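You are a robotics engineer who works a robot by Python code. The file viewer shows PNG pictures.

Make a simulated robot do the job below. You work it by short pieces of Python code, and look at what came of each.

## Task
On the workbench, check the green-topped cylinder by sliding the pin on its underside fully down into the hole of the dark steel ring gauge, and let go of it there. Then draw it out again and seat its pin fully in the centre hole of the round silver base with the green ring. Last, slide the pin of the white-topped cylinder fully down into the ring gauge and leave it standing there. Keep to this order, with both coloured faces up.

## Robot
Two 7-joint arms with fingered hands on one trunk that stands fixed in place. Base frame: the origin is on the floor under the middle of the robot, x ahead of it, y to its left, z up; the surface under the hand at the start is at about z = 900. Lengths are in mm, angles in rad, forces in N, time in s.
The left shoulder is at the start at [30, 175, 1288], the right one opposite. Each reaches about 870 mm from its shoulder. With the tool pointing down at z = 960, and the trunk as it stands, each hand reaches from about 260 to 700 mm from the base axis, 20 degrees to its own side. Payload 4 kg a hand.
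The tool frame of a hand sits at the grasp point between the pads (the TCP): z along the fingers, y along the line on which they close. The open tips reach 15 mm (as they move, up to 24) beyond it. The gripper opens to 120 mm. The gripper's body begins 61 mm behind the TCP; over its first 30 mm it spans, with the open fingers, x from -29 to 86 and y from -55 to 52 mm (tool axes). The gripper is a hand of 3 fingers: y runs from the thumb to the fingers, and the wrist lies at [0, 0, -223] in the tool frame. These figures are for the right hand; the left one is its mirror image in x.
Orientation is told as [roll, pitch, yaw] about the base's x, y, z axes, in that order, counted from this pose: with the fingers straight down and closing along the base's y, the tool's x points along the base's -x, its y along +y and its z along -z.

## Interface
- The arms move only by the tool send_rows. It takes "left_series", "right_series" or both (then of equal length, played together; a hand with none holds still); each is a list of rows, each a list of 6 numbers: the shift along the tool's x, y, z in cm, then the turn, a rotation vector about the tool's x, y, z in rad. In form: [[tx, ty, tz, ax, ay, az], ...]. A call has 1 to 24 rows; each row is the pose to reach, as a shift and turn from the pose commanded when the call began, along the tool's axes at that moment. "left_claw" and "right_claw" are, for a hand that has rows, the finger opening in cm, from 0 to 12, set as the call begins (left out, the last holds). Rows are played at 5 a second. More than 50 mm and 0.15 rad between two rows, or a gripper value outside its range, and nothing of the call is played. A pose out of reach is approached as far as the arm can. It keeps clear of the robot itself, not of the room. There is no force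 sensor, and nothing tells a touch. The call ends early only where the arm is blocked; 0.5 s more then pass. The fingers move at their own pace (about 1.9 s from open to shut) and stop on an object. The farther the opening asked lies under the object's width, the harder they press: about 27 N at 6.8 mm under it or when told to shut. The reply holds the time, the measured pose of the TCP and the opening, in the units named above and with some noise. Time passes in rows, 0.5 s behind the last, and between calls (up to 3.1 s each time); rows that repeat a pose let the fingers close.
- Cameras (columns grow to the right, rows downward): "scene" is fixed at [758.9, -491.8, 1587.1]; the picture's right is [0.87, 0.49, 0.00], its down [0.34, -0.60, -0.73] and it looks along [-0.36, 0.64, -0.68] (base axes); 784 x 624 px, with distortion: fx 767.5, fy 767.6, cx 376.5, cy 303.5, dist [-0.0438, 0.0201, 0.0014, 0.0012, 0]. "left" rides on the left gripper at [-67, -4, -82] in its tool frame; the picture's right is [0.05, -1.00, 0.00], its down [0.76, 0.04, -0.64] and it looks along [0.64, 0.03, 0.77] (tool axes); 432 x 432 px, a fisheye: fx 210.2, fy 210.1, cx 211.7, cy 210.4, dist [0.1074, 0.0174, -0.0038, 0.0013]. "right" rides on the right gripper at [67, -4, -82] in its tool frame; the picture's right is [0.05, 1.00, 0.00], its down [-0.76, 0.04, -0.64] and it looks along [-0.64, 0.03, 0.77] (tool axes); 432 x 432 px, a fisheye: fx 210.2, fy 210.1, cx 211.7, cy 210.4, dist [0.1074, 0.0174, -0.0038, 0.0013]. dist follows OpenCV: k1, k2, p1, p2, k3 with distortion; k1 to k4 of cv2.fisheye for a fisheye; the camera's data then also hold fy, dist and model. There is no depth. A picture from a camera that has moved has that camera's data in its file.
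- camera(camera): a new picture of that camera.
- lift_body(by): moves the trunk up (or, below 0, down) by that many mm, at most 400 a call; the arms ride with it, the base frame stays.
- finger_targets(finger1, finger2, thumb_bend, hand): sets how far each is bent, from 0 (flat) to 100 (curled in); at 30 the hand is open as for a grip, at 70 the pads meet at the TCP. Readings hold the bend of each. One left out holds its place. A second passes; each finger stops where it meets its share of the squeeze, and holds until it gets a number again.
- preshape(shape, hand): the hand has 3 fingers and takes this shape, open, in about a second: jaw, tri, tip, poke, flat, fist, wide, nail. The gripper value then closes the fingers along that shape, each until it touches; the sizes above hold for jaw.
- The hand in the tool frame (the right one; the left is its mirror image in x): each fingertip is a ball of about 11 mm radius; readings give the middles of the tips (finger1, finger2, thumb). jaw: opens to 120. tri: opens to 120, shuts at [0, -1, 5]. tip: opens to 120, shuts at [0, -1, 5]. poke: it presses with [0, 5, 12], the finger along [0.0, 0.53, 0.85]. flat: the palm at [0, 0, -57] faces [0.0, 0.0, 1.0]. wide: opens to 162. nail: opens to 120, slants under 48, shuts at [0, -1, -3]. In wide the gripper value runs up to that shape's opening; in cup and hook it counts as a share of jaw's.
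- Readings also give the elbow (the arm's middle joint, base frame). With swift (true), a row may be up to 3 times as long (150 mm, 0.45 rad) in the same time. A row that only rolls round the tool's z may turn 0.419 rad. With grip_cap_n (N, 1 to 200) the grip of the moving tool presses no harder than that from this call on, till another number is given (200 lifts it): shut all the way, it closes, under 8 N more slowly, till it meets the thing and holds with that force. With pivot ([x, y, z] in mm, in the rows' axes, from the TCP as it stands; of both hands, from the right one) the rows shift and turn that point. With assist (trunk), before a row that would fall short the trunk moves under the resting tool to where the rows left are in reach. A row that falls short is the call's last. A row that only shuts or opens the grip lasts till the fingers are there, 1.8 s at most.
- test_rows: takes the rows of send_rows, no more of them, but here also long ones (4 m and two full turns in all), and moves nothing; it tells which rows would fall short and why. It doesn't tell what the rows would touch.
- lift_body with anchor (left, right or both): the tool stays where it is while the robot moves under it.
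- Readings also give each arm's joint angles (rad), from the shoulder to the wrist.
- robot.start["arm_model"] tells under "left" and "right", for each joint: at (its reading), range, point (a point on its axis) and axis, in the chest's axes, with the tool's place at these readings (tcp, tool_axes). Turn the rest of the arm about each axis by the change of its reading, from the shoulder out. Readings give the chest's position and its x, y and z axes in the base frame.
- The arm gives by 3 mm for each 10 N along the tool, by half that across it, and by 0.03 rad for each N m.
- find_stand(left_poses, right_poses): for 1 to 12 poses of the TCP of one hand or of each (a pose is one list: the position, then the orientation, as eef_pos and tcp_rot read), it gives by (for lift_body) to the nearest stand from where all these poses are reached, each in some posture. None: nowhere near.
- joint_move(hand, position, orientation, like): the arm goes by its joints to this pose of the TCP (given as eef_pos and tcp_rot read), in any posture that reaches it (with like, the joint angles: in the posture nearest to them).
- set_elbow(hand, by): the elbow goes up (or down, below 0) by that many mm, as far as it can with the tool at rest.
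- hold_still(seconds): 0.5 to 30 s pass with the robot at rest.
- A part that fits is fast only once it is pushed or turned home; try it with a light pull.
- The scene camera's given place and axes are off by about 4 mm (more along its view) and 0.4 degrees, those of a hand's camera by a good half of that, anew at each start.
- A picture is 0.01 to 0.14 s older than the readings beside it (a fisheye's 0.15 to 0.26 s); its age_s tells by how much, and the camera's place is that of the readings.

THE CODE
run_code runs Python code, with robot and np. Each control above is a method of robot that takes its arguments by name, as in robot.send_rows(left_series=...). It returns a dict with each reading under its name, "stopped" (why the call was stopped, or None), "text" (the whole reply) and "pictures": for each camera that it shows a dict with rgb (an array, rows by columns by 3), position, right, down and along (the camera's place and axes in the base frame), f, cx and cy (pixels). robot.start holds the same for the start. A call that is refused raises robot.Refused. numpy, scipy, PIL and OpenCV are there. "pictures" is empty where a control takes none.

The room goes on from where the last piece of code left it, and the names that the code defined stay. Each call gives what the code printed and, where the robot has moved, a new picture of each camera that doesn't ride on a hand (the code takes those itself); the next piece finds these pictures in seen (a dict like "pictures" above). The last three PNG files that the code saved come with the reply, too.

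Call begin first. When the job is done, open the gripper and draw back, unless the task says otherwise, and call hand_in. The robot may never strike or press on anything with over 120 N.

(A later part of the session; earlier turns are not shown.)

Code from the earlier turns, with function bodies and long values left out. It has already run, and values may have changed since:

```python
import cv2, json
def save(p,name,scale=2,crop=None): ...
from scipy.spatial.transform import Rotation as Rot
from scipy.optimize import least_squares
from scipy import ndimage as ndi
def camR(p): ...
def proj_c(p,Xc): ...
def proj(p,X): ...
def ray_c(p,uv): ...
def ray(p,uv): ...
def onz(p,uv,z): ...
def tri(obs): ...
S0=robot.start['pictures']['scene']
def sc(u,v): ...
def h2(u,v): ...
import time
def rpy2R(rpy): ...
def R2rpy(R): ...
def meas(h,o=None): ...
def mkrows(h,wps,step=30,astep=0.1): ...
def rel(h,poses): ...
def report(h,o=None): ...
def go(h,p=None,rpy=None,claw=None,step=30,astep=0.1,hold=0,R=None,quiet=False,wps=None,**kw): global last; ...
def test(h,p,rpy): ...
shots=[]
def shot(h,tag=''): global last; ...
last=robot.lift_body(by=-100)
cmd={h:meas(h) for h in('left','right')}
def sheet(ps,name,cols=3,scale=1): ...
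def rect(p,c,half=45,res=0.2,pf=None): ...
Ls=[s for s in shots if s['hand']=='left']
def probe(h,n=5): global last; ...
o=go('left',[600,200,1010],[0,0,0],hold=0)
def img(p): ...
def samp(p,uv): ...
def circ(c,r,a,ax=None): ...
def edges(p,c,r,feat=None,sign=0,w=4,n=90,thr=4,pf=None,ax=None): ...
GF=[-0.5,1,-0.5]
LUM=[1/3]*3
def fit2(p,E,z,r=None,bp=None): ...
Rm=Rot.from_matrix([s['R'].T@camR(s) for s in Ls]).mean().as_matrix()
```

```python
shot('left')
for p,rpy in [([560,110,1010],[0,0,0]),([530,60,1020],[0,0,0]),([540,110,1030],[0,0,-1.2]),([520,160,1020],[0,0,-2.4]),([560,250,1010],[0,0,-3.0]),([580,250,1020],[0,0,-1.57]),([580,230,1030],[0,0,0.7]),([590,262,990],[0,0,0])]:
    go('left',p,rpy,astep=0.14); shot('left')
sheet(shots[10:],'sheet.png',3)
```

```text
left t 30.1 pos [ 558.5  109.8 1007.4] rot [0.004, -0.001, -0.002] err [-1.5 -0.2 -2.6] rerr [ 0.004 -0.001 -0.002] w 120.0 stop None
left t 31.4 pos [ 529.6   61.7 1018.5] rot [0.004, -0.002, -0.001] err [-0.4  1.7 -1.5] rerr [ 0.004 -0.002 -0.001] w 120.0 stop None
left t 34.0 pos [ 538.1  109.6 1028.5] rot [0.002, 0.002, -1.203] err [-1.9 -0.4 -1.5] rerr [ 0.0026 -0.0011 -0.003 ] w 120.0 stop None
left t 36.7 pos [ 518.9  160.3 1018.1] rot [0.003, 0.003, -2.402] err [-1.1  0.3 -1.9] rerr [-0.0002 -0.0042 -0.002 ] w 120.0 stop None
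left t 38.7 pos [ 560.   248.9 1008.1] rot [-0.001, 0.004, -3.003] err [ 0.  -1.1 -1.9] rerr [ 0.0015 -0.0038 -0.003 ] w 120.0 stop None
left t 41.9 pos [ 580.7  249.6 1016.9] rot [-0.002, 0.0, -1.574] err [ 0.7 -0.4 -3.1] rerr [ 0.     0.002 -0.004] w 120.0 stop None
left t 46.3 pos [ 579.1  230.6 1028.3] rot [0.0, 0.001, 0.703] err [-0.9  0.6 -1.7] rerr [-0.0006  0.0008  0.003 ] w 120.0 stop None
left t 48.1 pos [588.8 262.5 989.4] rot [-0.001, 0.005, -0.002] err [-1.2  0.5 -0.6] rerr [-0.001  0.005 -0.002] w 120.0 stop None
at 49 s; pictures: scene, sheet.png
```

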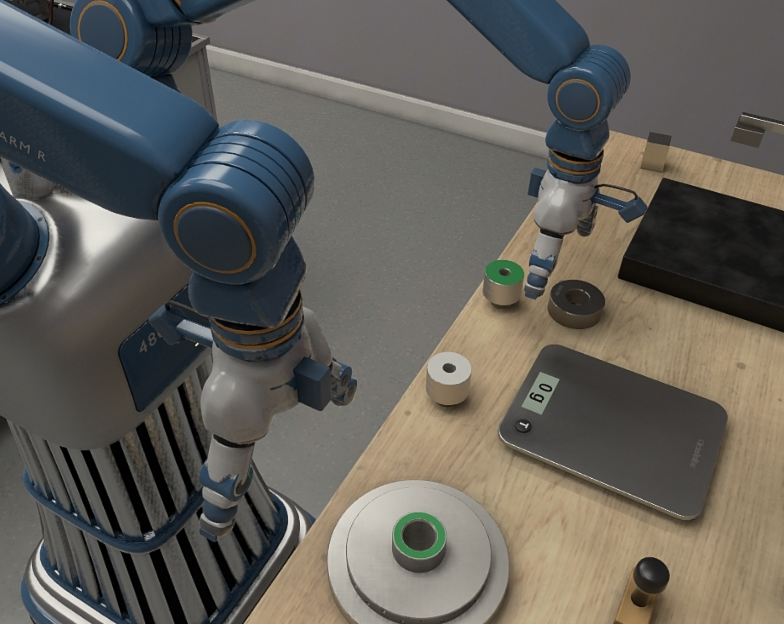

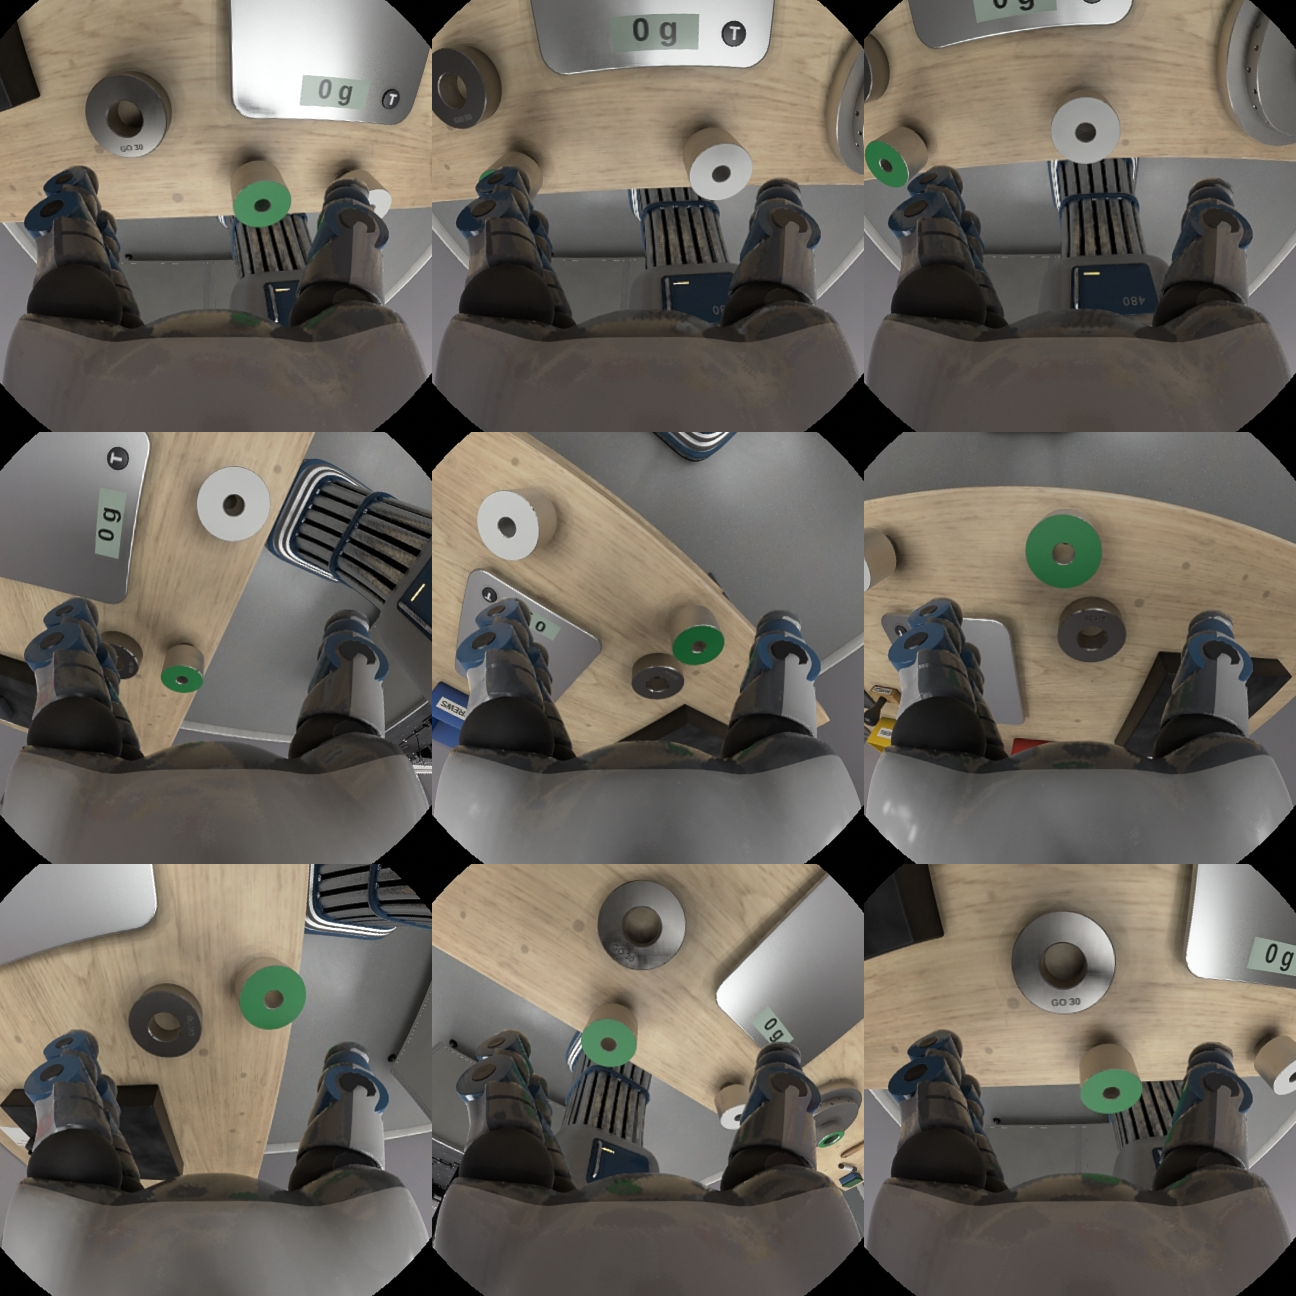

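```python
S1=seen['scene']
print(onz(S1,[(503,271)],951),onz(S1,[(449,368)],951),onz(S1,[(577,297)],922), onz(S0,[(495,313)],951))
save(S1,'s.png',4,(420,240,640,420))
Ls=[s for s in shots if s['hand']=='left']
c0=onz(S1,[(503,271)],951)[0]
sheet([rect(s,c0,50,0.3) for s in Ls if s['i']>=10],'c.png',5)
```

```text
[[535.8639839  232.63772348 951.        ]] [[547.24096366  48.91416167 951.        ]] [[628.26287999 264.86726954 922.        ]] [[557.22439123 156.07310341 951.        ]]
at 49 s; pictures: s.png, c.png
```

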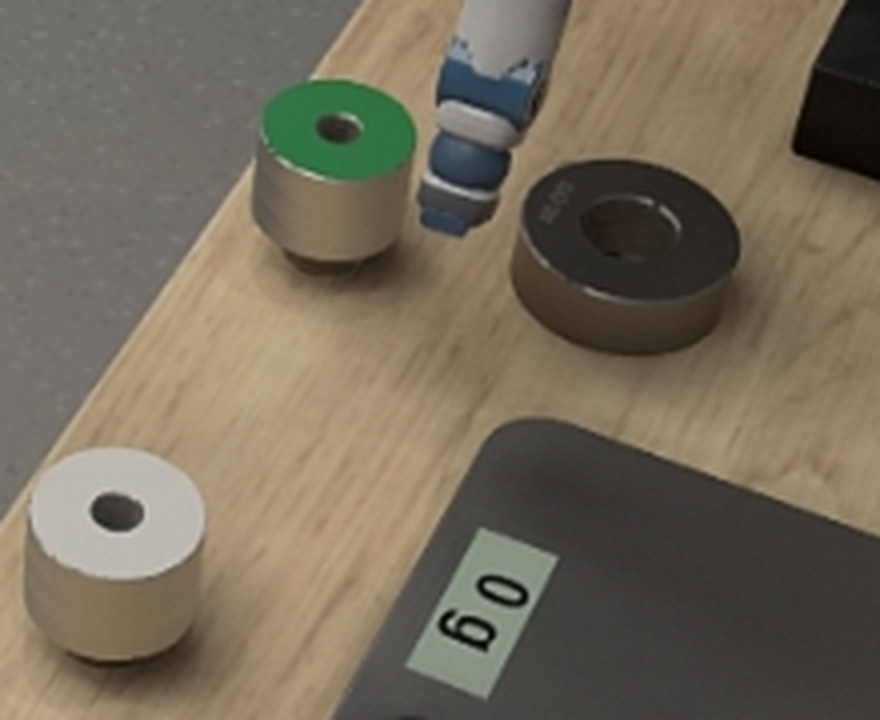

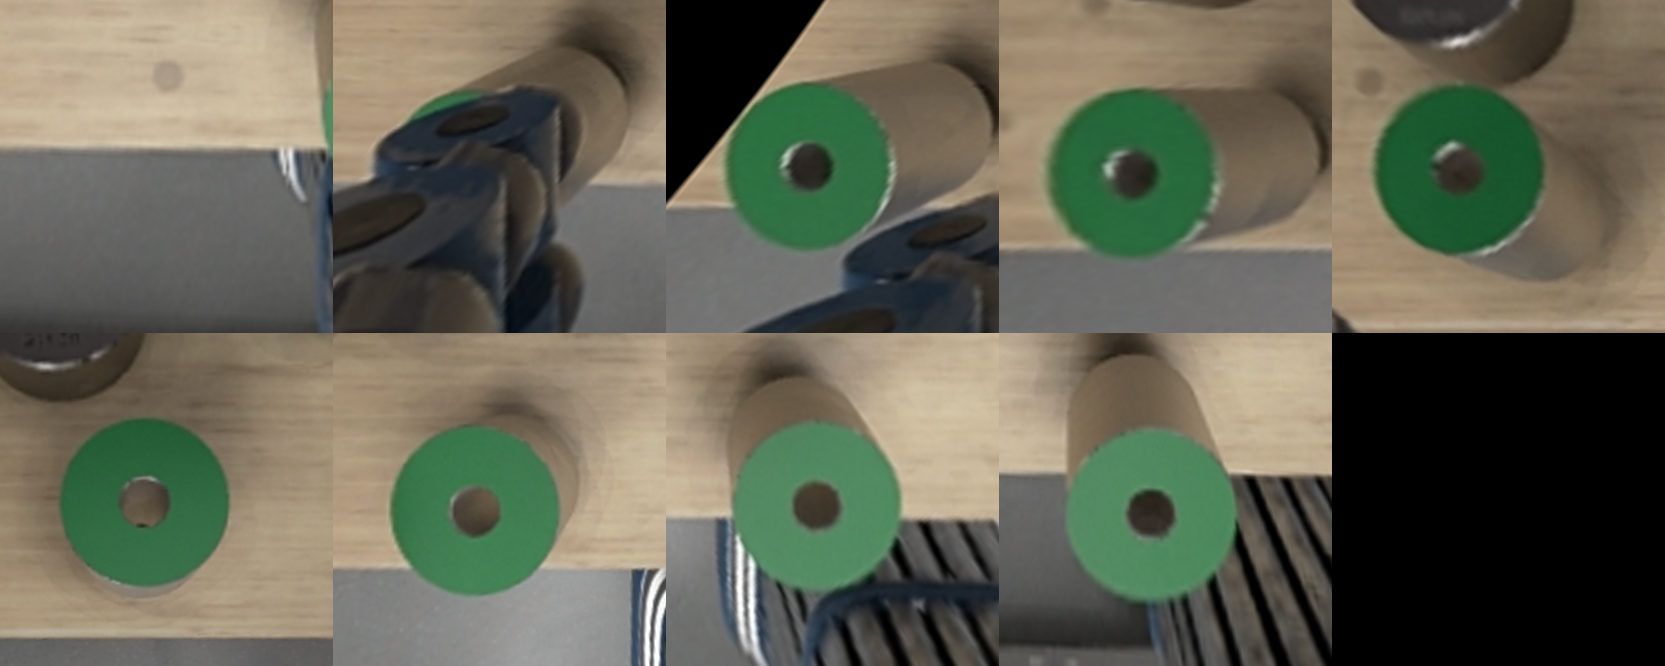

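```python
def withpose(p,pos,R):
    img(p); q=dict(p); q['position']=np.array(pos,float); q['right'],q['down'],q['along']=R.T.copy(); return q
def patch(p,c,half,res):
    n=int(round(2*half/res)); g=(np.arange(n)+.5)*res-half
    X=np.stack([c[0]+g[:,None]+0*g[None,:],c[1]+g[None,:]+0*g[:,None],np.full((n,n),float(c[2]))],-1).reshape(-1,3)
    uv=proj(p,X).astype(np.float32).reshape(n,n,2)
    H,W=img(p).shape[:2]
    if uv.min()<2 or uv[...,0].max()>W-3 or uv[...,1].max()>H-3: return None
    return cv2.remap(img(p),uv[...,0],uv[...,1],cv2.INTER_CUBIC)
def hp(im,res):
    g=np.log(np.maximum(im.mean(2),1)); return (ndi.gaussian_filter(g,0.7/res)-ndi.gaussian_filter(g,3/res)).astype(np.float32)
def woodish(im):
    m=im.mean(2)+1e-6; k=(im[...,0]-im[...,2])/m
    return (k>0.15).mean()>0.995 and (im[...,0]>im[...,1]).mean()>0.995 and m.min()>0.6*np.median(m)
def match(T,p,c,half=12,srch=6,res=0.5):
    I=patch(p,c,half+srch,res)
    if I is None: return None
    k=int(srch/res)
    if not woodish(I[k-2:-k+2,k-2:-k+2]): return None
    M=cv2.matchTemplate(hp(I,res),T,cv2.TM_CCOEFF_NORMED); i,j=np.unravel_index(M.argmax(),M.shape)
    if min(i,j)<1 or max(i,j)>M.shape[0]-2 or M[i,j]<0.75: return None
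    g=np.array([M[i+1,j]-M[i-1,j],M[i,j+1]-M[i,j-1]])/2
    hxy=(M[i+1,j+1]-M[i+1,j-1]-M[i-1,j+1]+M[i-1,j-1])/4
    Hh=-np.array([[M[i+1,j]-2*M[i,j]+M[i-1,j],hxy],[hxy,M[i,j+1]-2*M[i,j]+M[i,j-1]]])
    if np.linalg.eigvalsh(Hh).min()<=1e-4: return None
    d=np.linalg.solve(Hh,g)
    if np.abs(d).max()>1.5: return None
    X=np.array([c[0]+(i-k+d[0])*res,c[1]+(j-k+d[1])*res,c[2]])
    Wt=np.linalg.cholesky(Hh/res**2/(1.03-M[i,j])*15).T   # 1/mm
    return proj(p,X)[0],Wt,M[i,j]
def tracks(views,grid,zt,srch=6):
    out=[]
    for gx,gy in grid:
        c=[gx,gy,zt]; best=None
        for k,p in enumerate(views):
            d=np.linalg.norm(p['position']-c); q=d*d/(p['position'][2]-zt)
            if best is None or q<best[0]:
                I=patch(p,c,18,0.5)
                if I is not None and woodish(I[8:-8,8:-8]): best=(q,k,hp(I,0.5)[12:-12,12:-12])
        if best is None: continue
        ob=[(k,)+m for k,p in enumerate(views) for m in [match(best[2],p,c,srch=srch)] if m is not None]
        if len(ob)>=3: out.append((c,best[2],ob))
    return out
t0=time.time()
grid=[(x,y) for x in np.arange(520,720,16) for y in np.arange(-40,420,20)]
TR=tracks(Ls,grid,900)
print(len(TR),sum(len(t[2]) for t in TR),time.time()-t0)
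print([sum(1 for t in TR for ob in t[2] if ob[0]==k) for k in range(len(Ls))])
print(np.median([np.linalg.svd(ob[2])[1] for t in TR for ob in t[2]],axis=0))
```

```text
149 1219 5.637406826019287
[82, 74, 72, 69, 51, 79, 82, 90, 75, 68, 58, 55, 59, 90, 74, 78, 63]
[10.276667   2.9979765]
at 49 s; pictures: none, as the robot has not moved
```

```python
from scipy.sparse import lil_matrix
def find_circle(p,c,r,feat,sign,ws=(6,3,1.5),minn=35,thr=4):
    c=list(c)
    for w in ws:
        E=edges(p,c,r,feat,sign,w,thr=thr)
        if len(E)<minn: return None
        q,e,n=fit2(p,E,c[2],r if w>2 else None); c=[q[0],q[1],c[2]]
    X=onz(p,E,c[2]); d=np.linalg.norm(X[:,:2]-q[:2],axis=1)-q[2]
    E=E[np.abs(d)<0.6]
    if len(E)<minn or abs(q[2]-r)>1.5: return None
    return E,q,e
BF=[-1,0,1]
def tcp_from(p,h):
    # tool pose implied by the given camera pose and the nominal mount
    Rt=camR(p)@NOM[h][1].T; return p['position']-Rt@NOM[h][0],Rt
NOM={'left':(np.mean([s['R'].T@(s['position']-s['tcp']) for s in Ls],0),Rot.from_matrix([s['R'].T@camR(s) for s in Ls]).mean().as_matrix())}
def prior_pose(p):
    t2,R2=tcp_from(p,p['hand']); return (t2+p['tcp'])/2,Rot.from_matrix([R2,p['R']]).mean().as_matrix()
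def BA(views,TR,circs,cobs,h,zt0=900,mount0=None):
    nv=len(views); names=list(circs); nc=len(names); nt=len(TR)
    pri=[prior_pose(p) for p in views]
    x0=np.r_[np.zeros(6*nv),np.zeros(6),zt0,np.concatenate([circs[n] for n in names]),np.concatenate([t[0][:2] for t in TR])]
    om=6*nv; oz=om+6; oc=oz+1; ot=oc+4*nc
    rays_t=[[] for k in range(nv)]
    for ti,t in enumerate(TR):
        for k,uv,Wt,_ in t[2]: rays_t[k].append((ti,ray_c(views[k],uv)[0],Wt))
    rays_t=[(np.array([a[0] for a in r],int),np.array([a[1] for a in r]).reshape(-1,3),np.array([a[2] for a in r]).reshape(-1,2,2)) for r in rays_t]
    rays_c=[(k,names.index(n),ray_c(views[k],E)) for k,n,E in cobs]
    def poses(x):
        mp=NOM[h][0]+x[om:om+3]; mR=NOM[h][1]@Rot.from_rotvec(x[om+3:om+6]/100).as_matrix()
        out=[]
        for k in range(nv):
            t=pri[k][0]+x[6*k:6*k+3]; R=Rot.from_rotvec(x[6*k+3:6*k+6]/100).as_matrix()@pri[k][1]
            out.append((t+R@mp,R@mR,t,R))
        return out,(mp,mR)
    def rob(r): return np.sign(r)*np.sqrt(4*np.log1p(r*r/4))
    def res(x,sp=False):
        P,_=poses(x); out=[]; dep=[]
        for k in range(nv):
            out.append(x[6*k:6*k+6]/np.array([.8,.8,.8,.12,.12,.12])); dep.append(list(range(6*k,6*k+6)))
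        out.append(x[om:om+6]/np.array([2,2,2,.4,.4,.4])); dep.append(list(range(om,om+6)))
        for k,ci,v in rays_c:
            c=x[oc+4*ci:oc+4*ci+4]; w=v@P[k][1].T; t=(c[2]-P[k][0][2])/w[:,2]; X=P[k][0]+w*t[:,None]
            out.append(rob((np.linalg.norm(X[:,:2]-c[:2],axis=1)-c[3])/(t.mean()/210*0.35))); dep.append(list(range(6*k,6*k+6))+list(range(om,om+6))+list(range(oc+4*ci,oc+4*ci+4)))
        n1=sum(map(len,out)); tdep=[]
        for k,(ti,v,Wt) in enumerate(rays_t):
            w=v@P[k][1].T; t=(x[oz]-P[k][0][2])/w[:,2]; X=P[k][0]+w*t[:,None]
            d=X[:,:2]-x[ot:].reshape(-1,2)[ti]
            out.append(rob(np.einsum('nij,nj->ni',Wt,d).ravel())); dep.append(list(range(6*k,6*k+6))+list(range(om,om+7))); tdep+=list(ti)
        if sp:
            J=lil_matrix((sum(map(len,out)),len(x)),dtype=int); i=0
            for o_,d_ in zip(out,dep): J[i:i+len(o_),d_]=1; i+=len(o_)
            for j,ti in enumerate(tdep): J[n1+2*j:n1+2*j+2,ot+2*ti:ot+2*ti+2]=1
            return J.tocsr(),n1
        return np.concatenate(out)
    J,n1=res(x0,True)
    from scipy.optimize._numdiff import approx_derivative,group_columns
    grp=group_columns(J); x=x0.copy(); lam=1e-3; r0=res(x)
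    for it in range(60):
        Jm=approx_derivative(res,x,method='2-point',abs_step=1e-4,sparsity=(J,grp)); Hh=(Jm.T@Jm).toarray(); g=Jm.T@r0
        while True:
            dx=-np.linalg.solve(Hh+lam*np.eye(len(x)),g); r1=res(x+dx)
            if r1@r1<=r0@r0 or lam>1e6: break
            lam*=10
        x+=dx; imp=r0@r0-r1@r1; r0=r1; lam=max(lam/10,1e-6)
        if imp<0.01: break
    sd=np.sqrt(np.diag(np.linalg.inv(Hh)))
    P,mount=poses(x)
    print('it',it,'rms circ',np.sqrt(np.mean(r0[om+6:n1]**2)),'rms tex',np.sqrt(np.mean(r0[n1:]**2)))
    print('mount',np.round(x[om:om+6],2),'sd',np.round(sd[om:om+6],2),'table',round(x[oz],2),round(sd[oz],2))
    C={n:x[oc+4*i:oc+4*i+4] for i,n in enumerate(names)}
    for i,n in enumerate(names): print(n,np.round(C[n],2),np.round(sd[oc+4*i:oc+4*i+4],2))
    print('pose corr rms',np.round(x[:om].reshape(-1,6).std(0),2))
    return dict(P=P,mount=mount,C=C,zt=x[oz],pts=x[ot:].reshape(-1,2),x=x)
circs={'g0':[553,159,951,25.2],'g1':[533,235,951,25.2],'w':[544,52,951,25.2],'gauge':[626,271,922,35]}
def collect(views,circs,ws=(6,3,1.5)):
    cobs=[]
    for k,p in enumerate(views):
        for n,c in circs.items():
            if n=='g0' and p['i']>10 or n=='g1' and p['i']<=10: continue
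            f=find_circle(p,c[:3],c[3],*{'g0':(GF,-1),'g1':(GF,-1),'w':(BF,-1),'gauge':(BF,-1)}[n],ws=ws,thr=2.5)
            if f and f[2]<0.25: cobs.append((k,n,f[0]))
    return cobs
cobs=collect(Ls,circs); print([(Ls[k]['i'],n,len(E)) for k,n,E in cobs])
t0=time.time(); B=BA(Ls,TR,circs,cobs,'left'); print(time.time()-t0)
for p,P in zip(Ls,B['P']): print(p['i'],np.round(P[2],1),np.round(P[2]-p['tcp'],1),np.round(P[2]-tcp_from(p,'left')[0],1),np.round(R2rpy(P[3]),4))
```

```text
[(0, 'g0', 90), (0, 'w', 70), (0, 'gauge', 88), (3, 'g0', 70), (3, 'gauge', 85), (4, 'g0', 89), (4, 'gauge', 61), (5, 'g0', 90), (5, 'w', 58), (5, 'gauge', 87), (6, 'g0', 90), (6, 'w', 65), (7, 'g0', 90), (7, 'gauge', 89), (8, 'g0', 90), (8, 'gauge', 90), (9, 'gauge', 89), (10, 'g0', 90), (10, 'gauge', 82), (11, 'w', 59), (11, 'gauge', 63), (12, 'g1', 73), (12, 'w', 72), (13, 'g1', 90), (13, 'w', 90), (14, 'g1', 90), (14, 'w', 90), (14, 'gauge', 84), (15, 'g1', 90), (15, 'gauge', 90), (16, 'g1', 90), (16, 'gauge', 90), (17, 'g1', 90), (17, 'gauge', 90), (18, 'g1', 89), (18, 'gauge', 78)]
it 17 rms circ 0.490783174888751 rms tex 0.5099254903532651
mount [ 1.38  1.02  0.02  0.19 -0.16 -0.34] sd [0.31 0.29 2.   0.04 0.15 0.18] table 902.85 2.08
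g0 [553.93 161.91 956.    24.31] [0.27 0.27 2.04 0.07]
g1 [535.24 238.23 955.82  24.29] [0.27 0.27 2.04 0.07]
w [543.88  55.57 955.48  24.76] [0.43 0.48 2.04 0.07]
gauge [625.26 270.1  926.82  34.39] [0.33 0.33 2.06 0.09]
pose corr rms [0.38 0.55 0.43 0.06 0.1  0.08]
1.4144790172576904
0 [ 549.3  287.2 1099.8] [ 0.2 -0.9 -0.4] [-0.4 -0.9  0.3] [0.001  0.0005 0.0003]
3 [ 570.   268.6 1019.4] [ 0.4 -0.9 -1.4] [-0.1 -0.7 -0.4] [0.0002 0.0005 0.0003]
4 [ 599.9  200.9 1010.1] [ 0.5 -0.1  0.3] [-0.1  0.7 -1.6] [0.0008 0.0011 0.0001]
5 [ 553.3  157.7 1009.3] [-0.   1.3  1. ] [-0.7 -0.2  0.2] [0.     0.0001 0.0004]
6 [ 500.7  201.  1009.7] [ 0.2  0.2 -1. ] [0.2 0.4 0.1] [0.0007 0.0015 0.0001]
7 [ 559.3  221.  1018.6] [ 0.  -0.6 -0.2] [ 1.  -0.1 -0.5] [-6.000e-03  2.000e-04 -8.022e-01]
8 [ 578.4  200.3 1018.3] [-0.3 -0.4  0.2] [-0.1  1.2  0.7] [-3.0000e-03  5.0000e-04 -1.5687e+00]
9 [ 598.3  269.  1008.6] [ 0.3 -0.2 -0.9] [0.4 0.2 0. ] [-2.6000e-03  8.0000e-04 -1.5687e+00]
10 [ 599.   199.9 1008.5] [-0.4 -0.1  0.2] [ 0.2 -1.  -0.3] [ 0.0048 -0.0018 -0.0034]
11 [ 558.4  111.6 1007.8] [-0.1  1.5  0.6] [ 0.7 -0.  -0.4] [ 0.0025 -0.0013 -0.0018]
12 [ 528.9   61.5 1018.2] [-0.8 -0.1 -0.4] [-0.3  0.3  1.3] [ 0.0027 -0.0007 -0.0018]
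13 [ 539.1  110.8 1028.6] [1.  1.3 0.2] [-0.   0.3 -0.1] [ 9.0000e-04  2.2000e-03 -1.1977e+00]
14 [ 519.1  161.  1018.4] [-0.1  0.7  0.8] [ 1.  -1.7  0. ] [-1.100e-03 -6.000e-04 -2.399e+00]
15 [ 560.   250.  1008.2] [-0.   1.   0.2] [0.3 0.1 0.2] [ 3.0000e-04  2.9000e-03 -3.0014e+00]
16 [ 579.   249.8 1017.9] [-1.7 -0.   1. ] [-0.1 -0.9 -0.1] [-4.9000e-03 -5.0000e-04 -1.5747e+00]
17 [ 580.   231.2 1028.7] [-0.8  1.5 -0.2] [ 0.2 -0.3 -0. ] [0.0016 0.0009 0.7017]
18 [588.8 262.1 989.4] [ 0.1 -0.3  0.2] [ 0.3 -0.9  0.4] [-0.0005  0.0041  0.0017]
at 49 s; pictures: none, as the robot has not moved
```

```python
LQ={p['i']:withpose(p,P[0],P[1]) for p,P in zip(Ls,B['P'])}
C=B['C']; ZT=B['zt']; MOUNT={'left':B['mount']}
def overlay(p,cs,center,half=45,sc=8,ax=None):
    u=proj(p,center)[0]; x0=int(u[0]-half);y0=int(u[1]-half)
    M=np.array([[sc,0,-x0*sc],[0,sc,-y0*sc]],float)
    im=cv2.warpAffine(np.asarray(p['rgb']).astype(np.uint8),M,(2*half*sc,2*half*sc),flags=cv2.INTER_CUBIC)
    for c,r,col in cs:
        for q in (proj(p,circ(c,r,np.arange(48)*np.pi/24,ax))-[x0,y0])*sc: cv2.circle(im,(int(round(q[0])),int(round(q[1]))),1,col,-1)
    return im
# side profile: unwrap onto the vertical plane through the axis, square to the view
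def side(p,c,half=40,res=0.2,z0=None):
    d=np.array(c[:2])-p['position'][:2]; d/=np.linalg.norm(d); e=np.array([d[1],-d[0],0])
    n=int(2*half/res); g=(np.arange(n)+.5)*res-half
    X=np.array([c[0],c[1],c[2]])+g[None,:,None]*e-g[:,None,None]*np.array([0,0,1.])
    uv=proj(p,X.reshape(-1,3)).astype(np.float32).reshape(n,n,2)
    return cv2.remap(np.asarray(p['rgb']).astype(np.uint8),uv[...,0],uv[...,1],cv2.INTER_CUBIC)
ims=[]
for i,n in [(3,'g0'),(13,'g1'),(12,'g1'),(6,'w'),(5,'w'),(18,'g1')]:
    c=C[n]; ims.append(overlay(LQ[i],[(c[:3],c[3],(255,0,0)),([c[0],c[1],c[2]-35],25,(255,255,0)),([c[0],c[1],ZT],15,(0,255,255))],[c[0],c[1],c[2]-20],45,5))
sheet(ims,'o.png',3)
c=C['gauge']
sheet([overlay(LQ[i],[(c[:3],c[3],(255,0,0)),(c[:3],16,(255,255,0)),([c[0],c[1],ZT],15,(0,255,255))],c[:3],32,8) for i in (18,17,16,15,5,3)],'g.png',3)
for i in (18,17,3,0):
    f=find_circle(LQ[i],c[:3],16,LUM,1,ws=(2.5,1.5)); print(i,f and (np.round(f[1],2),f[2],len(f[0])))
for i,n in ((15,'g1'),(16,'g1'),(6,'g0'),(8,'g0')):
    f=find_circle(LQ[i],C[n][:3],7.3,GF,1,ws=(2.5,1.5)); print(i,f and (np.round(f[1],2),f[2],len(f[0])))
```

```text
18 (array([625.28, 270.22,  15.92]), np.float64(0.05379425206544841), 85)
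17 (array([625.55, 270.15,  15.82]), np.float64(0.0854805870906814), 73)
3 (array([625.34, 270.21,  15.89]), np.float64(0.047649800144425214), 90)
0 (array([625.5 , 270.13,  15.84]), np.float64(0.04332892778128361), 90)
15 (array([535.28, 238.31,   7.5 ]), np.float64(0.028167496817966153), 90)
16 (array([535.23, 238.25,   7.44]), np.float64(0.034679437171987626), 90)
6 (array([553.92, 161.84,   7.45]), np.float64(0.027193514785241568), 90)
8 (array([553.92, 161.99,   7.45]), np.float64(0.02748362450304498), 90)
at 49 s; pictures: o.png, g.png
```

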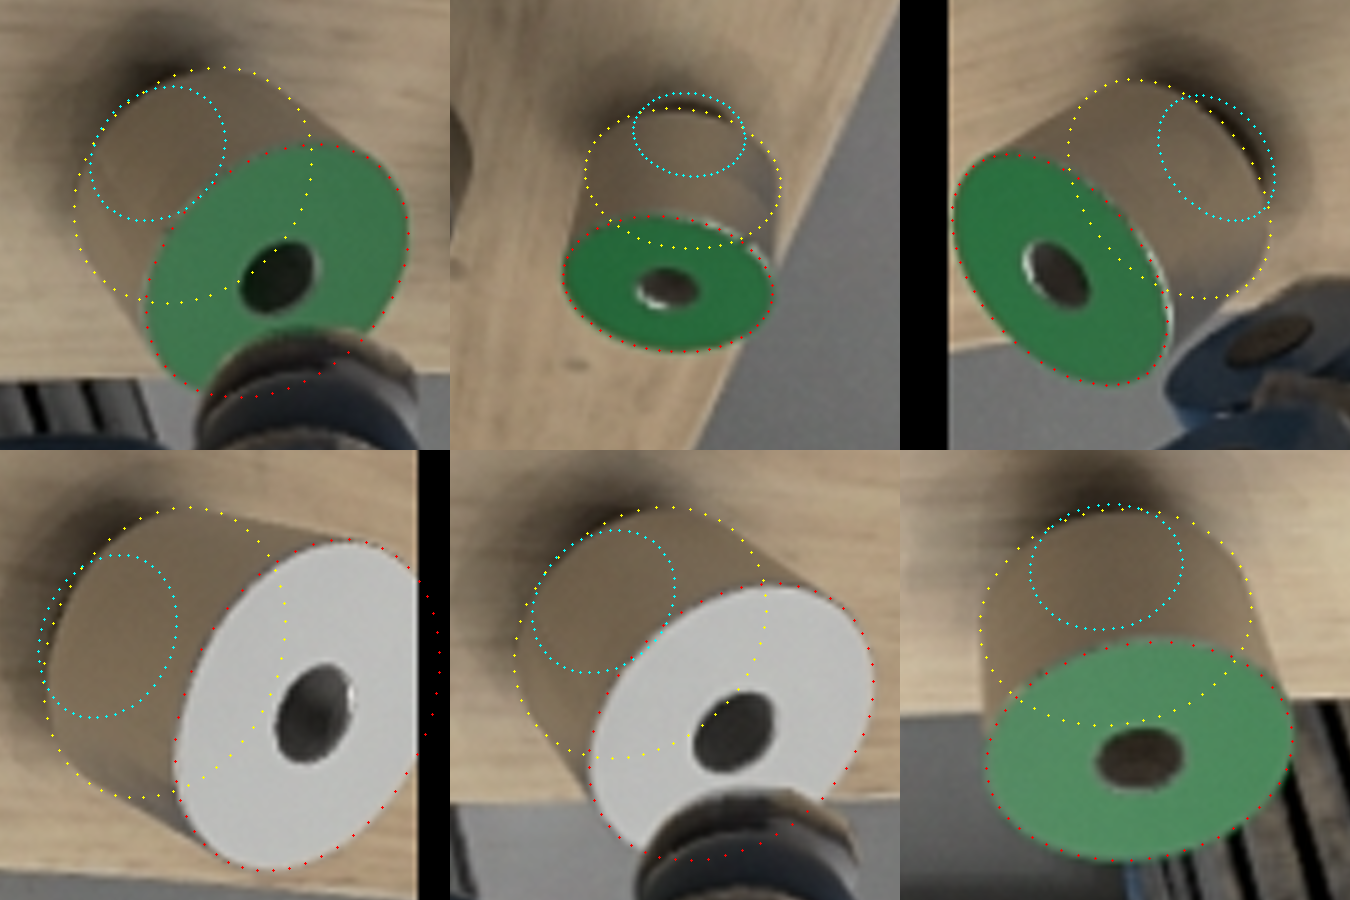

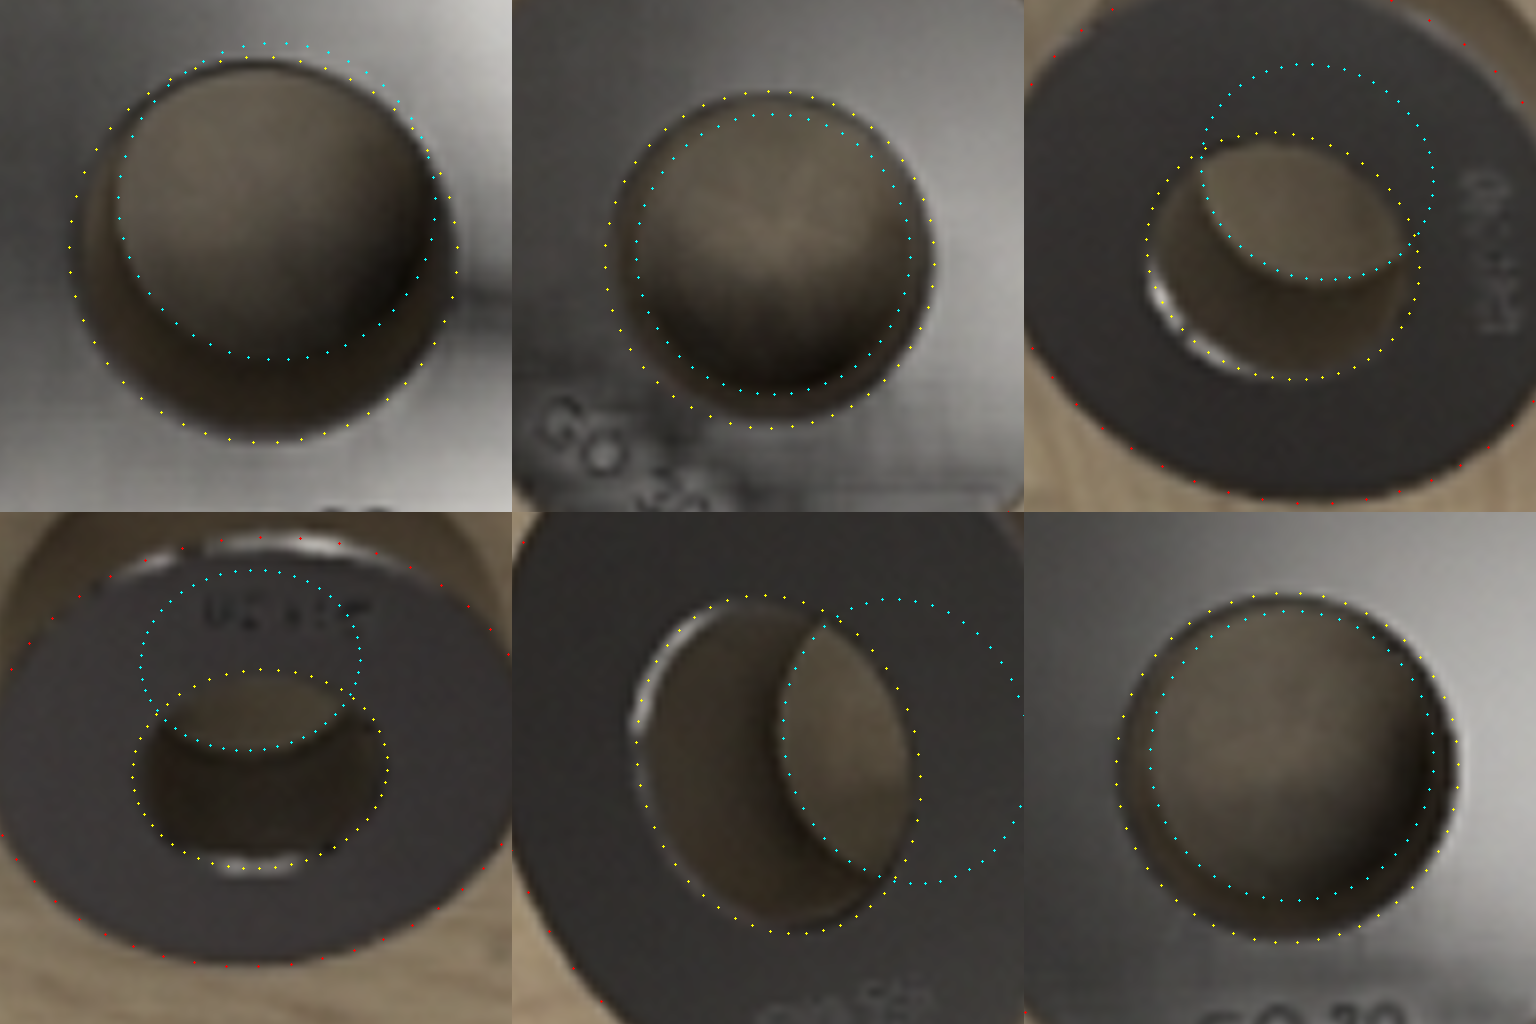

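```python
for p,rpy in [([570,240,1040],[0.45,0,0]),([570,200,1040],[-0.45,0,0]),([590,240,1040],[0,-0.45,0]),([530,240,1040],[0,0.2,0])]:
    go('left',p,rpy,astep=0.14); shot('left')
go('left',[535,238,1030],[0,0,0],astep=0.14); shot('left')
sheet(shots[19:],'sheet.png',3)
for w in (48,80):
    o=go('left',claw=w,hold=6); print(o['left_fingertips'],o['left_bend'])
```

```text
left t 50.1 pos [ 569.2  239.8 1039.8] rot [0.454, 0.002, -0.005] err [-0.8 -0.2 -0.2] rerr [ 0.004  0.002 -0.005] w 120.0 stop None
left t 52.5 pos [ 569.6  201.3 1038.8] rot [-0.449, 0.001, -0.005] err [-0.4  1.3 -1.2] rerr [ 0.001  0.001 -0.005] w 120.0 stop None
left t 54.4 pos [ 591.2  239.1 1039.7] rot [0.003, -0.448, -0.001] err [ 1.2 -0.9 -0.3] rerr [0.0027 0.002  0.0003] w 120.0 stop None
left t 56.2 pos [ 528.8  240.6 1039. ] rot [0.0, 0.202, 0.001] err [-1.2  0.6 -1. ] rerr [-0.     0.002  0.001] w 120.0 stop None
left t 57.5 pos [ 534.1  237.8 1029.2] rot [0.002, 0.001, 0.0] err [-0.9 -0.2 -0.8] rerr [ 0.002  0.001 -0.   ] w 120.0 stop None
left t 61.0 pos [ 534.3  237.7 1029.4] rot [0.0, 0.003, 0.0] err [-0.7 -0.3 -0.6] rerr [-0.     0.003 -0.   ] w 47.9 stop None
[[-15.2, 35.7, 5.4], [15.6, 35.1, 5.3], [-0.6, -35.7, 3.2]] [54.0, 54.0, 53.0]
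left t 63.0 pos [ 534.3  237.7 1029.4] rot [0.0, 0.003, 0.0] err [-0.7 -0.3 -0.6] rerr [-0.     0.003 -0.   ] w 81.4 stop None
[[-14.8, 51.1, 5.4], [14.7, 50.9, 5.6], [0.2, -51.9, 4.3]] [43.0, 43.0, 43.0]
at 63 s; pictures: scene, sheet.png
```

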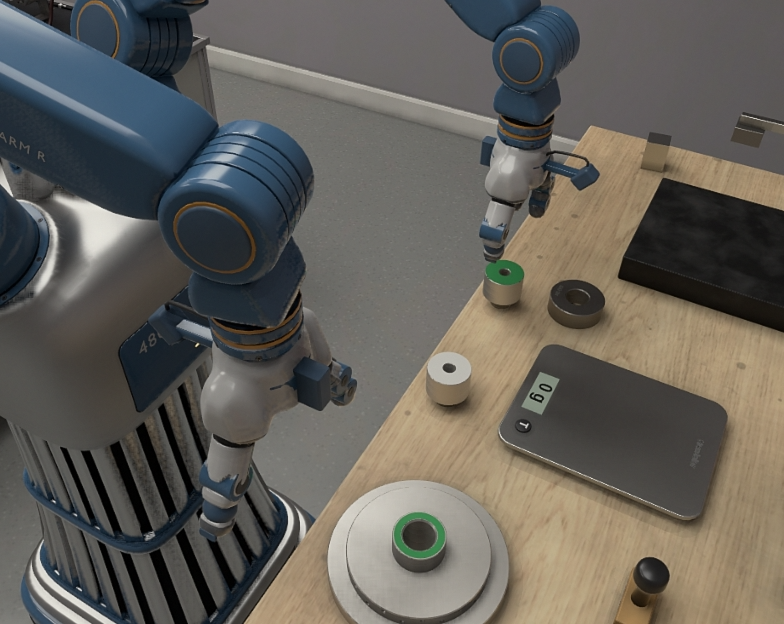

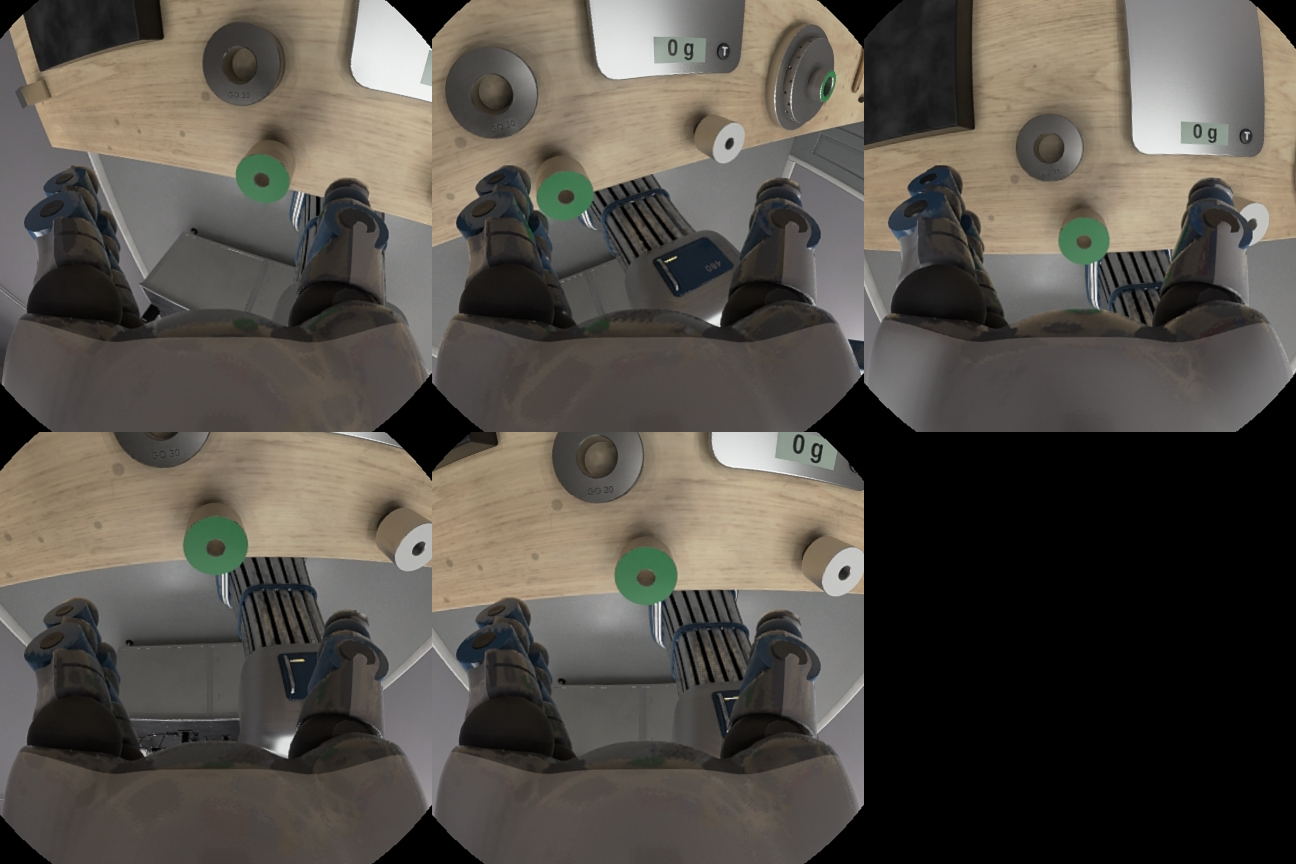

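```python
def mounted(p):
    t,R=prior_pose(p); mp,mR=MOUNT[p['hand']]; return withpose(p,t+R@mp,R@mR)
Ls=[s for s in shots if s['hand']=='left']
V=[LQ.get(p['i']) or mounted(p) for p in Ls]
grid=[(x,y) for x in np.arange(520,740,14) for y in np.arange(-60,420,18)]
TR=tracks(V,grid,ZT); print(len(TR))
circs={n:list(c) for n,c in C.items()}
cobs=collect(V,circs,ws=(4,2.5,1.5))
B=BA(Ls,TR,circs,cobs,'left',ZT)
LQ={p['i']:withpose(p,P[0],P[1]) for p,P in zip(Ls,B['P'])}
C=B['C']; ZT=B['zt']; MOUNT['left']=B['mount']
TRL=tracks(list(LQ.values()),grid,ZT,srch=6)
MAP={'left':[(np.array(t[0]),t[1]) for t in TRL]}; print(len(TRL))
print('plate corner',tri([(LQ[21],(973-864,127)),(LQ[19],(160,38))]))
print('scale corner',onz(LQ[21],[(1137-864,152),(1260-864,152)],ZT+15))
```

```text
202
it 59 rms circ 0.5053283146260381 rms tex 0.5175057828615616
mount [ 1.48  0.97  0.81  0.16 -0.19 -0.31] sd [0.29 0.25 0.9  0.03 0.09 0.1 ] table 902.59 1.03
g0 [553.83 162.01 955.59  24.27] [0.24 0.26 0.97 0.07]
g1 [535.25 238.17 955.44  24.26] [0.24 0.24 0.97 0.06]
w [543.75  55.89 955.09  24.72] [0.31 0.47 0.97 0.07]
gauge [625.09 269.93 926.48  34.32] [0.3  0.29 1.   0.09]
pose corr rms [0.41 0.61 0.43 0.05 0.1  0.08]
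204
plate corner (array([655.77076378, 355.829106  , 915.57057203]), [array([0.1, 0.2]), array([-0.1, -0.2])])
scale corner [[617.80823855 178.41946251 917.59380949]
 [621.41039918  19.75560591 917.59380949]]
at 63 s; pictures: none, as the robot has not moved
```

```python
def locate(p,verbose=True):
    h=p['hand']; t0,R0_=prior_pose(p); mp,mR=MOUNT[h]; q=mounted(p); x=np.zeros(6)
    for srch in (6,4):
        ob=[(c,)+m for c,T in MAP[h] if np.linalg.norm(c[:2]-q['position'][:2])<260 for m in [match(T,q,c,srch=6)] if m is not None]
        if len(ob)<6: print('few points',len(ob)); q['t'],q['Rt']=t0,R0_; return q
        v=ray_c(p,[o_[1] for o_ in ob]); Wt=np.array([o_[2] for o_ in ob]); cs=np.array([o_[0] for o_ in ob])
        def pose(x):
            t=t0+x[:3]; R=Rot.from_rotvec(x[3:]/100).as_matrix()@R0_; return t+R@mp,R@mR,t,R
        def f(x):
            pos,Rc,_,_=pose(x); w=v@Rc.T; X=pos+w*((cs[:,2]-pos[2])/w[:,2])[:,None]
            r=np.einsum('nij,nj->ni',Wt,(X-cs)[:,:2]).ravel()*1.5
            return np.r_[x/np.array([1,1,1,.12,.12,.12]),np.sign(r)*np.sqrt(4*np.log1p(r*r/4))]
        s=least_squares(f,x,diff_step=None); x=s.x; pos,Rc,t,R=pose(x); q=withpose(p,pos,Rc)
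    q['t'],q['Rt']=t,R
    if verbose: print('loc',p['i'],'n',len(ob),'rms',round(np.sqrt(np.mean(s.fun[6:]**2)),2),'tcp',np.round(t,2),'rpy',np.round(R2rpy(R),4),'corr',np.round(x,2))
    return q
def fit_cyl(q,c0,col='g',ax0=(0,0,1),ws=(8,4,2,1.5),verbose=True,free_tilt=True):
    ro,ri,F=PART[(q['hand'],col)]
    c=np.array(c0,float); ax=np.array(ax0,float)
    for w in ws:
        Eo=edges(q,c,ro,F[0],-1,w,n=120,ax=ax,thr=3); Ei=edges(q,c,ri,F[1],1,min(w,5),n=40,ax=ax,thr=3)
        v=ray(q,np.r_[Eo,Ei]); rr=np.r_[np.full(len(Eo),ro),np.full(len(Ei),ri)]
        def f(x):
            a=np.array([x[3]/100,x[4]/100,1]) if free_tilt else np.array(ax0,float); a/=np.linalg.norm(a)
            X=q['position']+v*(((x[:3]-q['position'])@a)/(v@a))[:,None]
            return np.r_[np.linalg.norm(X-x[:3],axis=1)-rr,x[3:]*(0.05 if w>3 else 0.002)]
        s=least_squares(f,np.r_[c,ax[:2]/ax[2]*100],loss='cauchy',f_scale=0.6 if w>3 else 0.1); c=s.x[:3]
        if free_tilt: ax=np.array([s.x[3]/100,s.x[4]/100,1]); ax/=np.linalg.norm(ax)
    out=dict(c=c,ax=ax,tip=c-ax*HC,ct=q['Rt'].T@(c-q['t']),at=q['Rt'].T@ax)
    if verbose: print(col,'top',np.round(c,2),'tilt',np.round(ax[:2],4),'tip',np.round(out['tip'],2),'in tool',np.round(out['ct'],2),np.round(out['at'][:2],4),'med',round(np.median(np.abs(s.fun)),3),'inl',(np.abs(s.fun)<0.25).sum(),'/',len(s.fun))
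    return out
HC=52.8
PART={('left','g'):(24.27,7.45,(GF,GF)),('left','w'):(24.72,7.2,(BF,LUM))}
for i in (23,22,18,17,16,15):
    q=locate(shots[i]); fit_cyl(q,C['g1'][:3])
go('left',[535.3,238.2,985],[0,0,0],step=15)
q=locate(shot('left')); g=fit_cyl(q,C['g1'][:3])
save(q,'l.png')
```

```text
loc 23 n 112 rms 0.72 tcp [ 534.9   238.16 1028.79] rpy [0.0011 0.0036 0.0017] corr [ 0.13 -0.33 -0.39  0.05  0.22  0.17]
g top [535.22 238.19 955.1 ] tilt [0.0114 0.0019] tip [534.62 238.09 902.3 ] in tool [-5.800e-01 -5.000e-02  7.369e+01] [-0.0078  0.003 ] med 0.037 inl 161 / 162
loc 22 n 92 rms 0.66 tcp [ 529.81  240.6  1038.59] rpy [-1.000e-04  2.033e-01  1.000e-03] corr [ 1.06 -0.55  0.29  0.06  0.24 -0.02]
g top [535.38 238.2  955.35] tilt [0.0071 0.001 ] tip [535.   238.15 902.55] in tool [-22.25  -2.39  80.41] [0.1949 0.0008] med 0.049 inl 159 / 162
loc 18 n 79 rms 0.58 tcp [588.76 262.06 989.45] rpy [-0.0008  0.0051  0.0018] corr [ 0.17 -0.63  0.36  0.08  0.06 -0.  ]
g top [535.63 238.24 955.81] tilt [0.0026 0.0017] tip [535.49 238.15 903.01] in tool [ 53.   -23.69  33.94] [0.0025 0.0009] med 0.061 inl 152 / 162
loc 17 n 93 rms 0.81 tcp [ 580.17  231.17 1028.8 ] rpy [0.0026 0.0023 0.7017] corr [-0.14  0.59 -0.   -0.04  0.14  0.13]
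g top [535.01 238.1  954.92] tilt [0.0185 0.005 ] tip [534.03 237.83 902.13] in tool [29.85 34.25 74.03] [-0.0151 -0.0056] med 0.069 inl 159 / 162
loc 16 n 103 rms 0.9 tcp [ 579.01  249.59 1018.02] rpy [-5.3000e-03 -3.0000e-04 -1.5748e+00] corr [-0.92 -0.64  0.57 -0.01  0.16  0.05]
g top [535.31 238.07 955.62] tilt [0.0044 0.0134] tip [535.07 237.36 902.83] in tool [-11.68 -43.32  62.63] [ 0.0132 -0.0009] med 0.03 inl 162 / 162
loc 15 n 119 rms 0.87 tcp [ 559.96  250.07 1008.41] rpy [ 1.1000e-03  2.1000e-03 -3.0018e+00] corr [ 0.1   0.63  0.39 -0.14  0.13 -0.12]
g top [535.24 238.44 955.52] tilt [0.0035 0.0092] tip [535.05 237.95 902.73] in tool [-26.21   8.01  52.84] [ 0.0068 -0.0076] med 0.028 inl 162 / 162
left t 64.4 pos [534.3 238.5 982.3] rot [0.0, 0.001, 0.0] err [-1.   0.3 -2.7] rerr [-0.     0.001 -0.   ] w 81.4 stop None
loc 24 n 88 rms 0.77 tcp [534.51 237.85 983.35] rpy [0.0009 0.0035 0.0018] corr [ 0.32  0.17 -0.04  0.14  0.18  0.07]
g top [535.33 238.21 955.46] tilt [0.0067 0.0028] tip [534.98 238.07 902.66] in tool [-0.92  0.33 27.89] [-0.0032  0.0036] med 0.035 inl 160 / 162
at 65 s; pictures: scene, l.png
```

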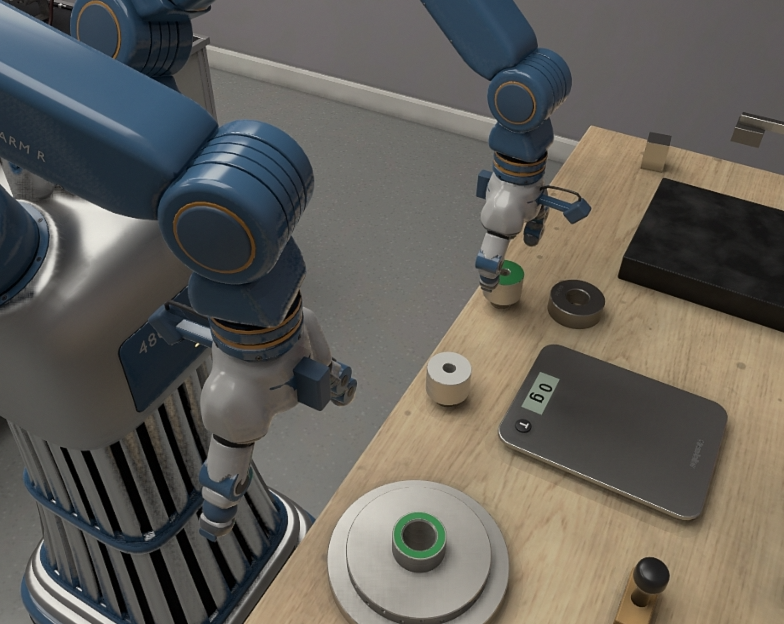

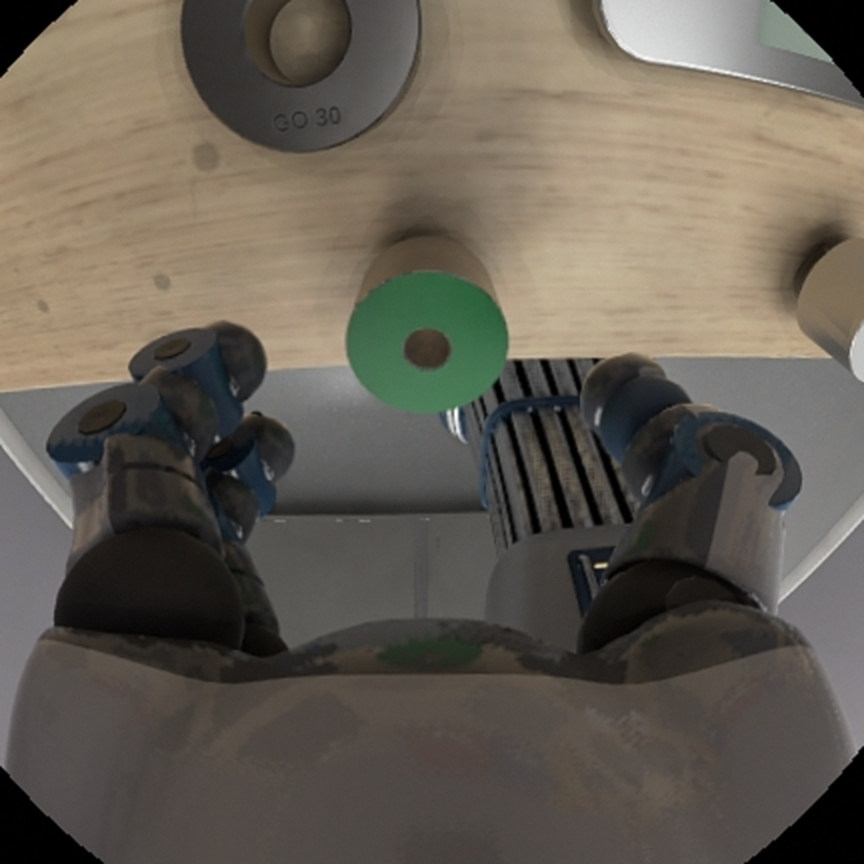

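```python
def nudge(q,target,rpy=None,**kw):
    h=q['hand']; d=np.array(target,float)-q['t']; R=cmd[h][1]
    if rpy is not None: R=rpy2R(rpy)@q['Rt'].T@R
    return go(h,cmd[h][0]+d,R=R,**kw)
nudge(q,[535.3,236.8,944.5],step=10)
q=locate(shot('left')); g=fit_cyl(q,C['g1'][:3]); gref=g; qref=q
save(q,'l.png')
```

```text
left t 66.2 pos [535. 236. 945.] rot [0.0, 0.003, 0.0] err [-1.09 -1.15 -1.15] rerr [-0.     0.003 -0.   ] w 81.4 stop None
loc 25 n 47 rms 0.69 tcp [536.04 237.43 945.26] rpy [0.0008 0.0034 0.0019] corr [ 0.23  0.92  0.37 -0.01  0.08  0.09]
g top [535.31 238.24 955.5 ] tilt [0.0055 0.0004] tip [535.02 238.22 902.7 ] in tool [  0.76   0.82 -10.24] [-0.0022  0.0012] med 0.046 inl 161 / 162
at 67 s; pictures: scene, l.png
```

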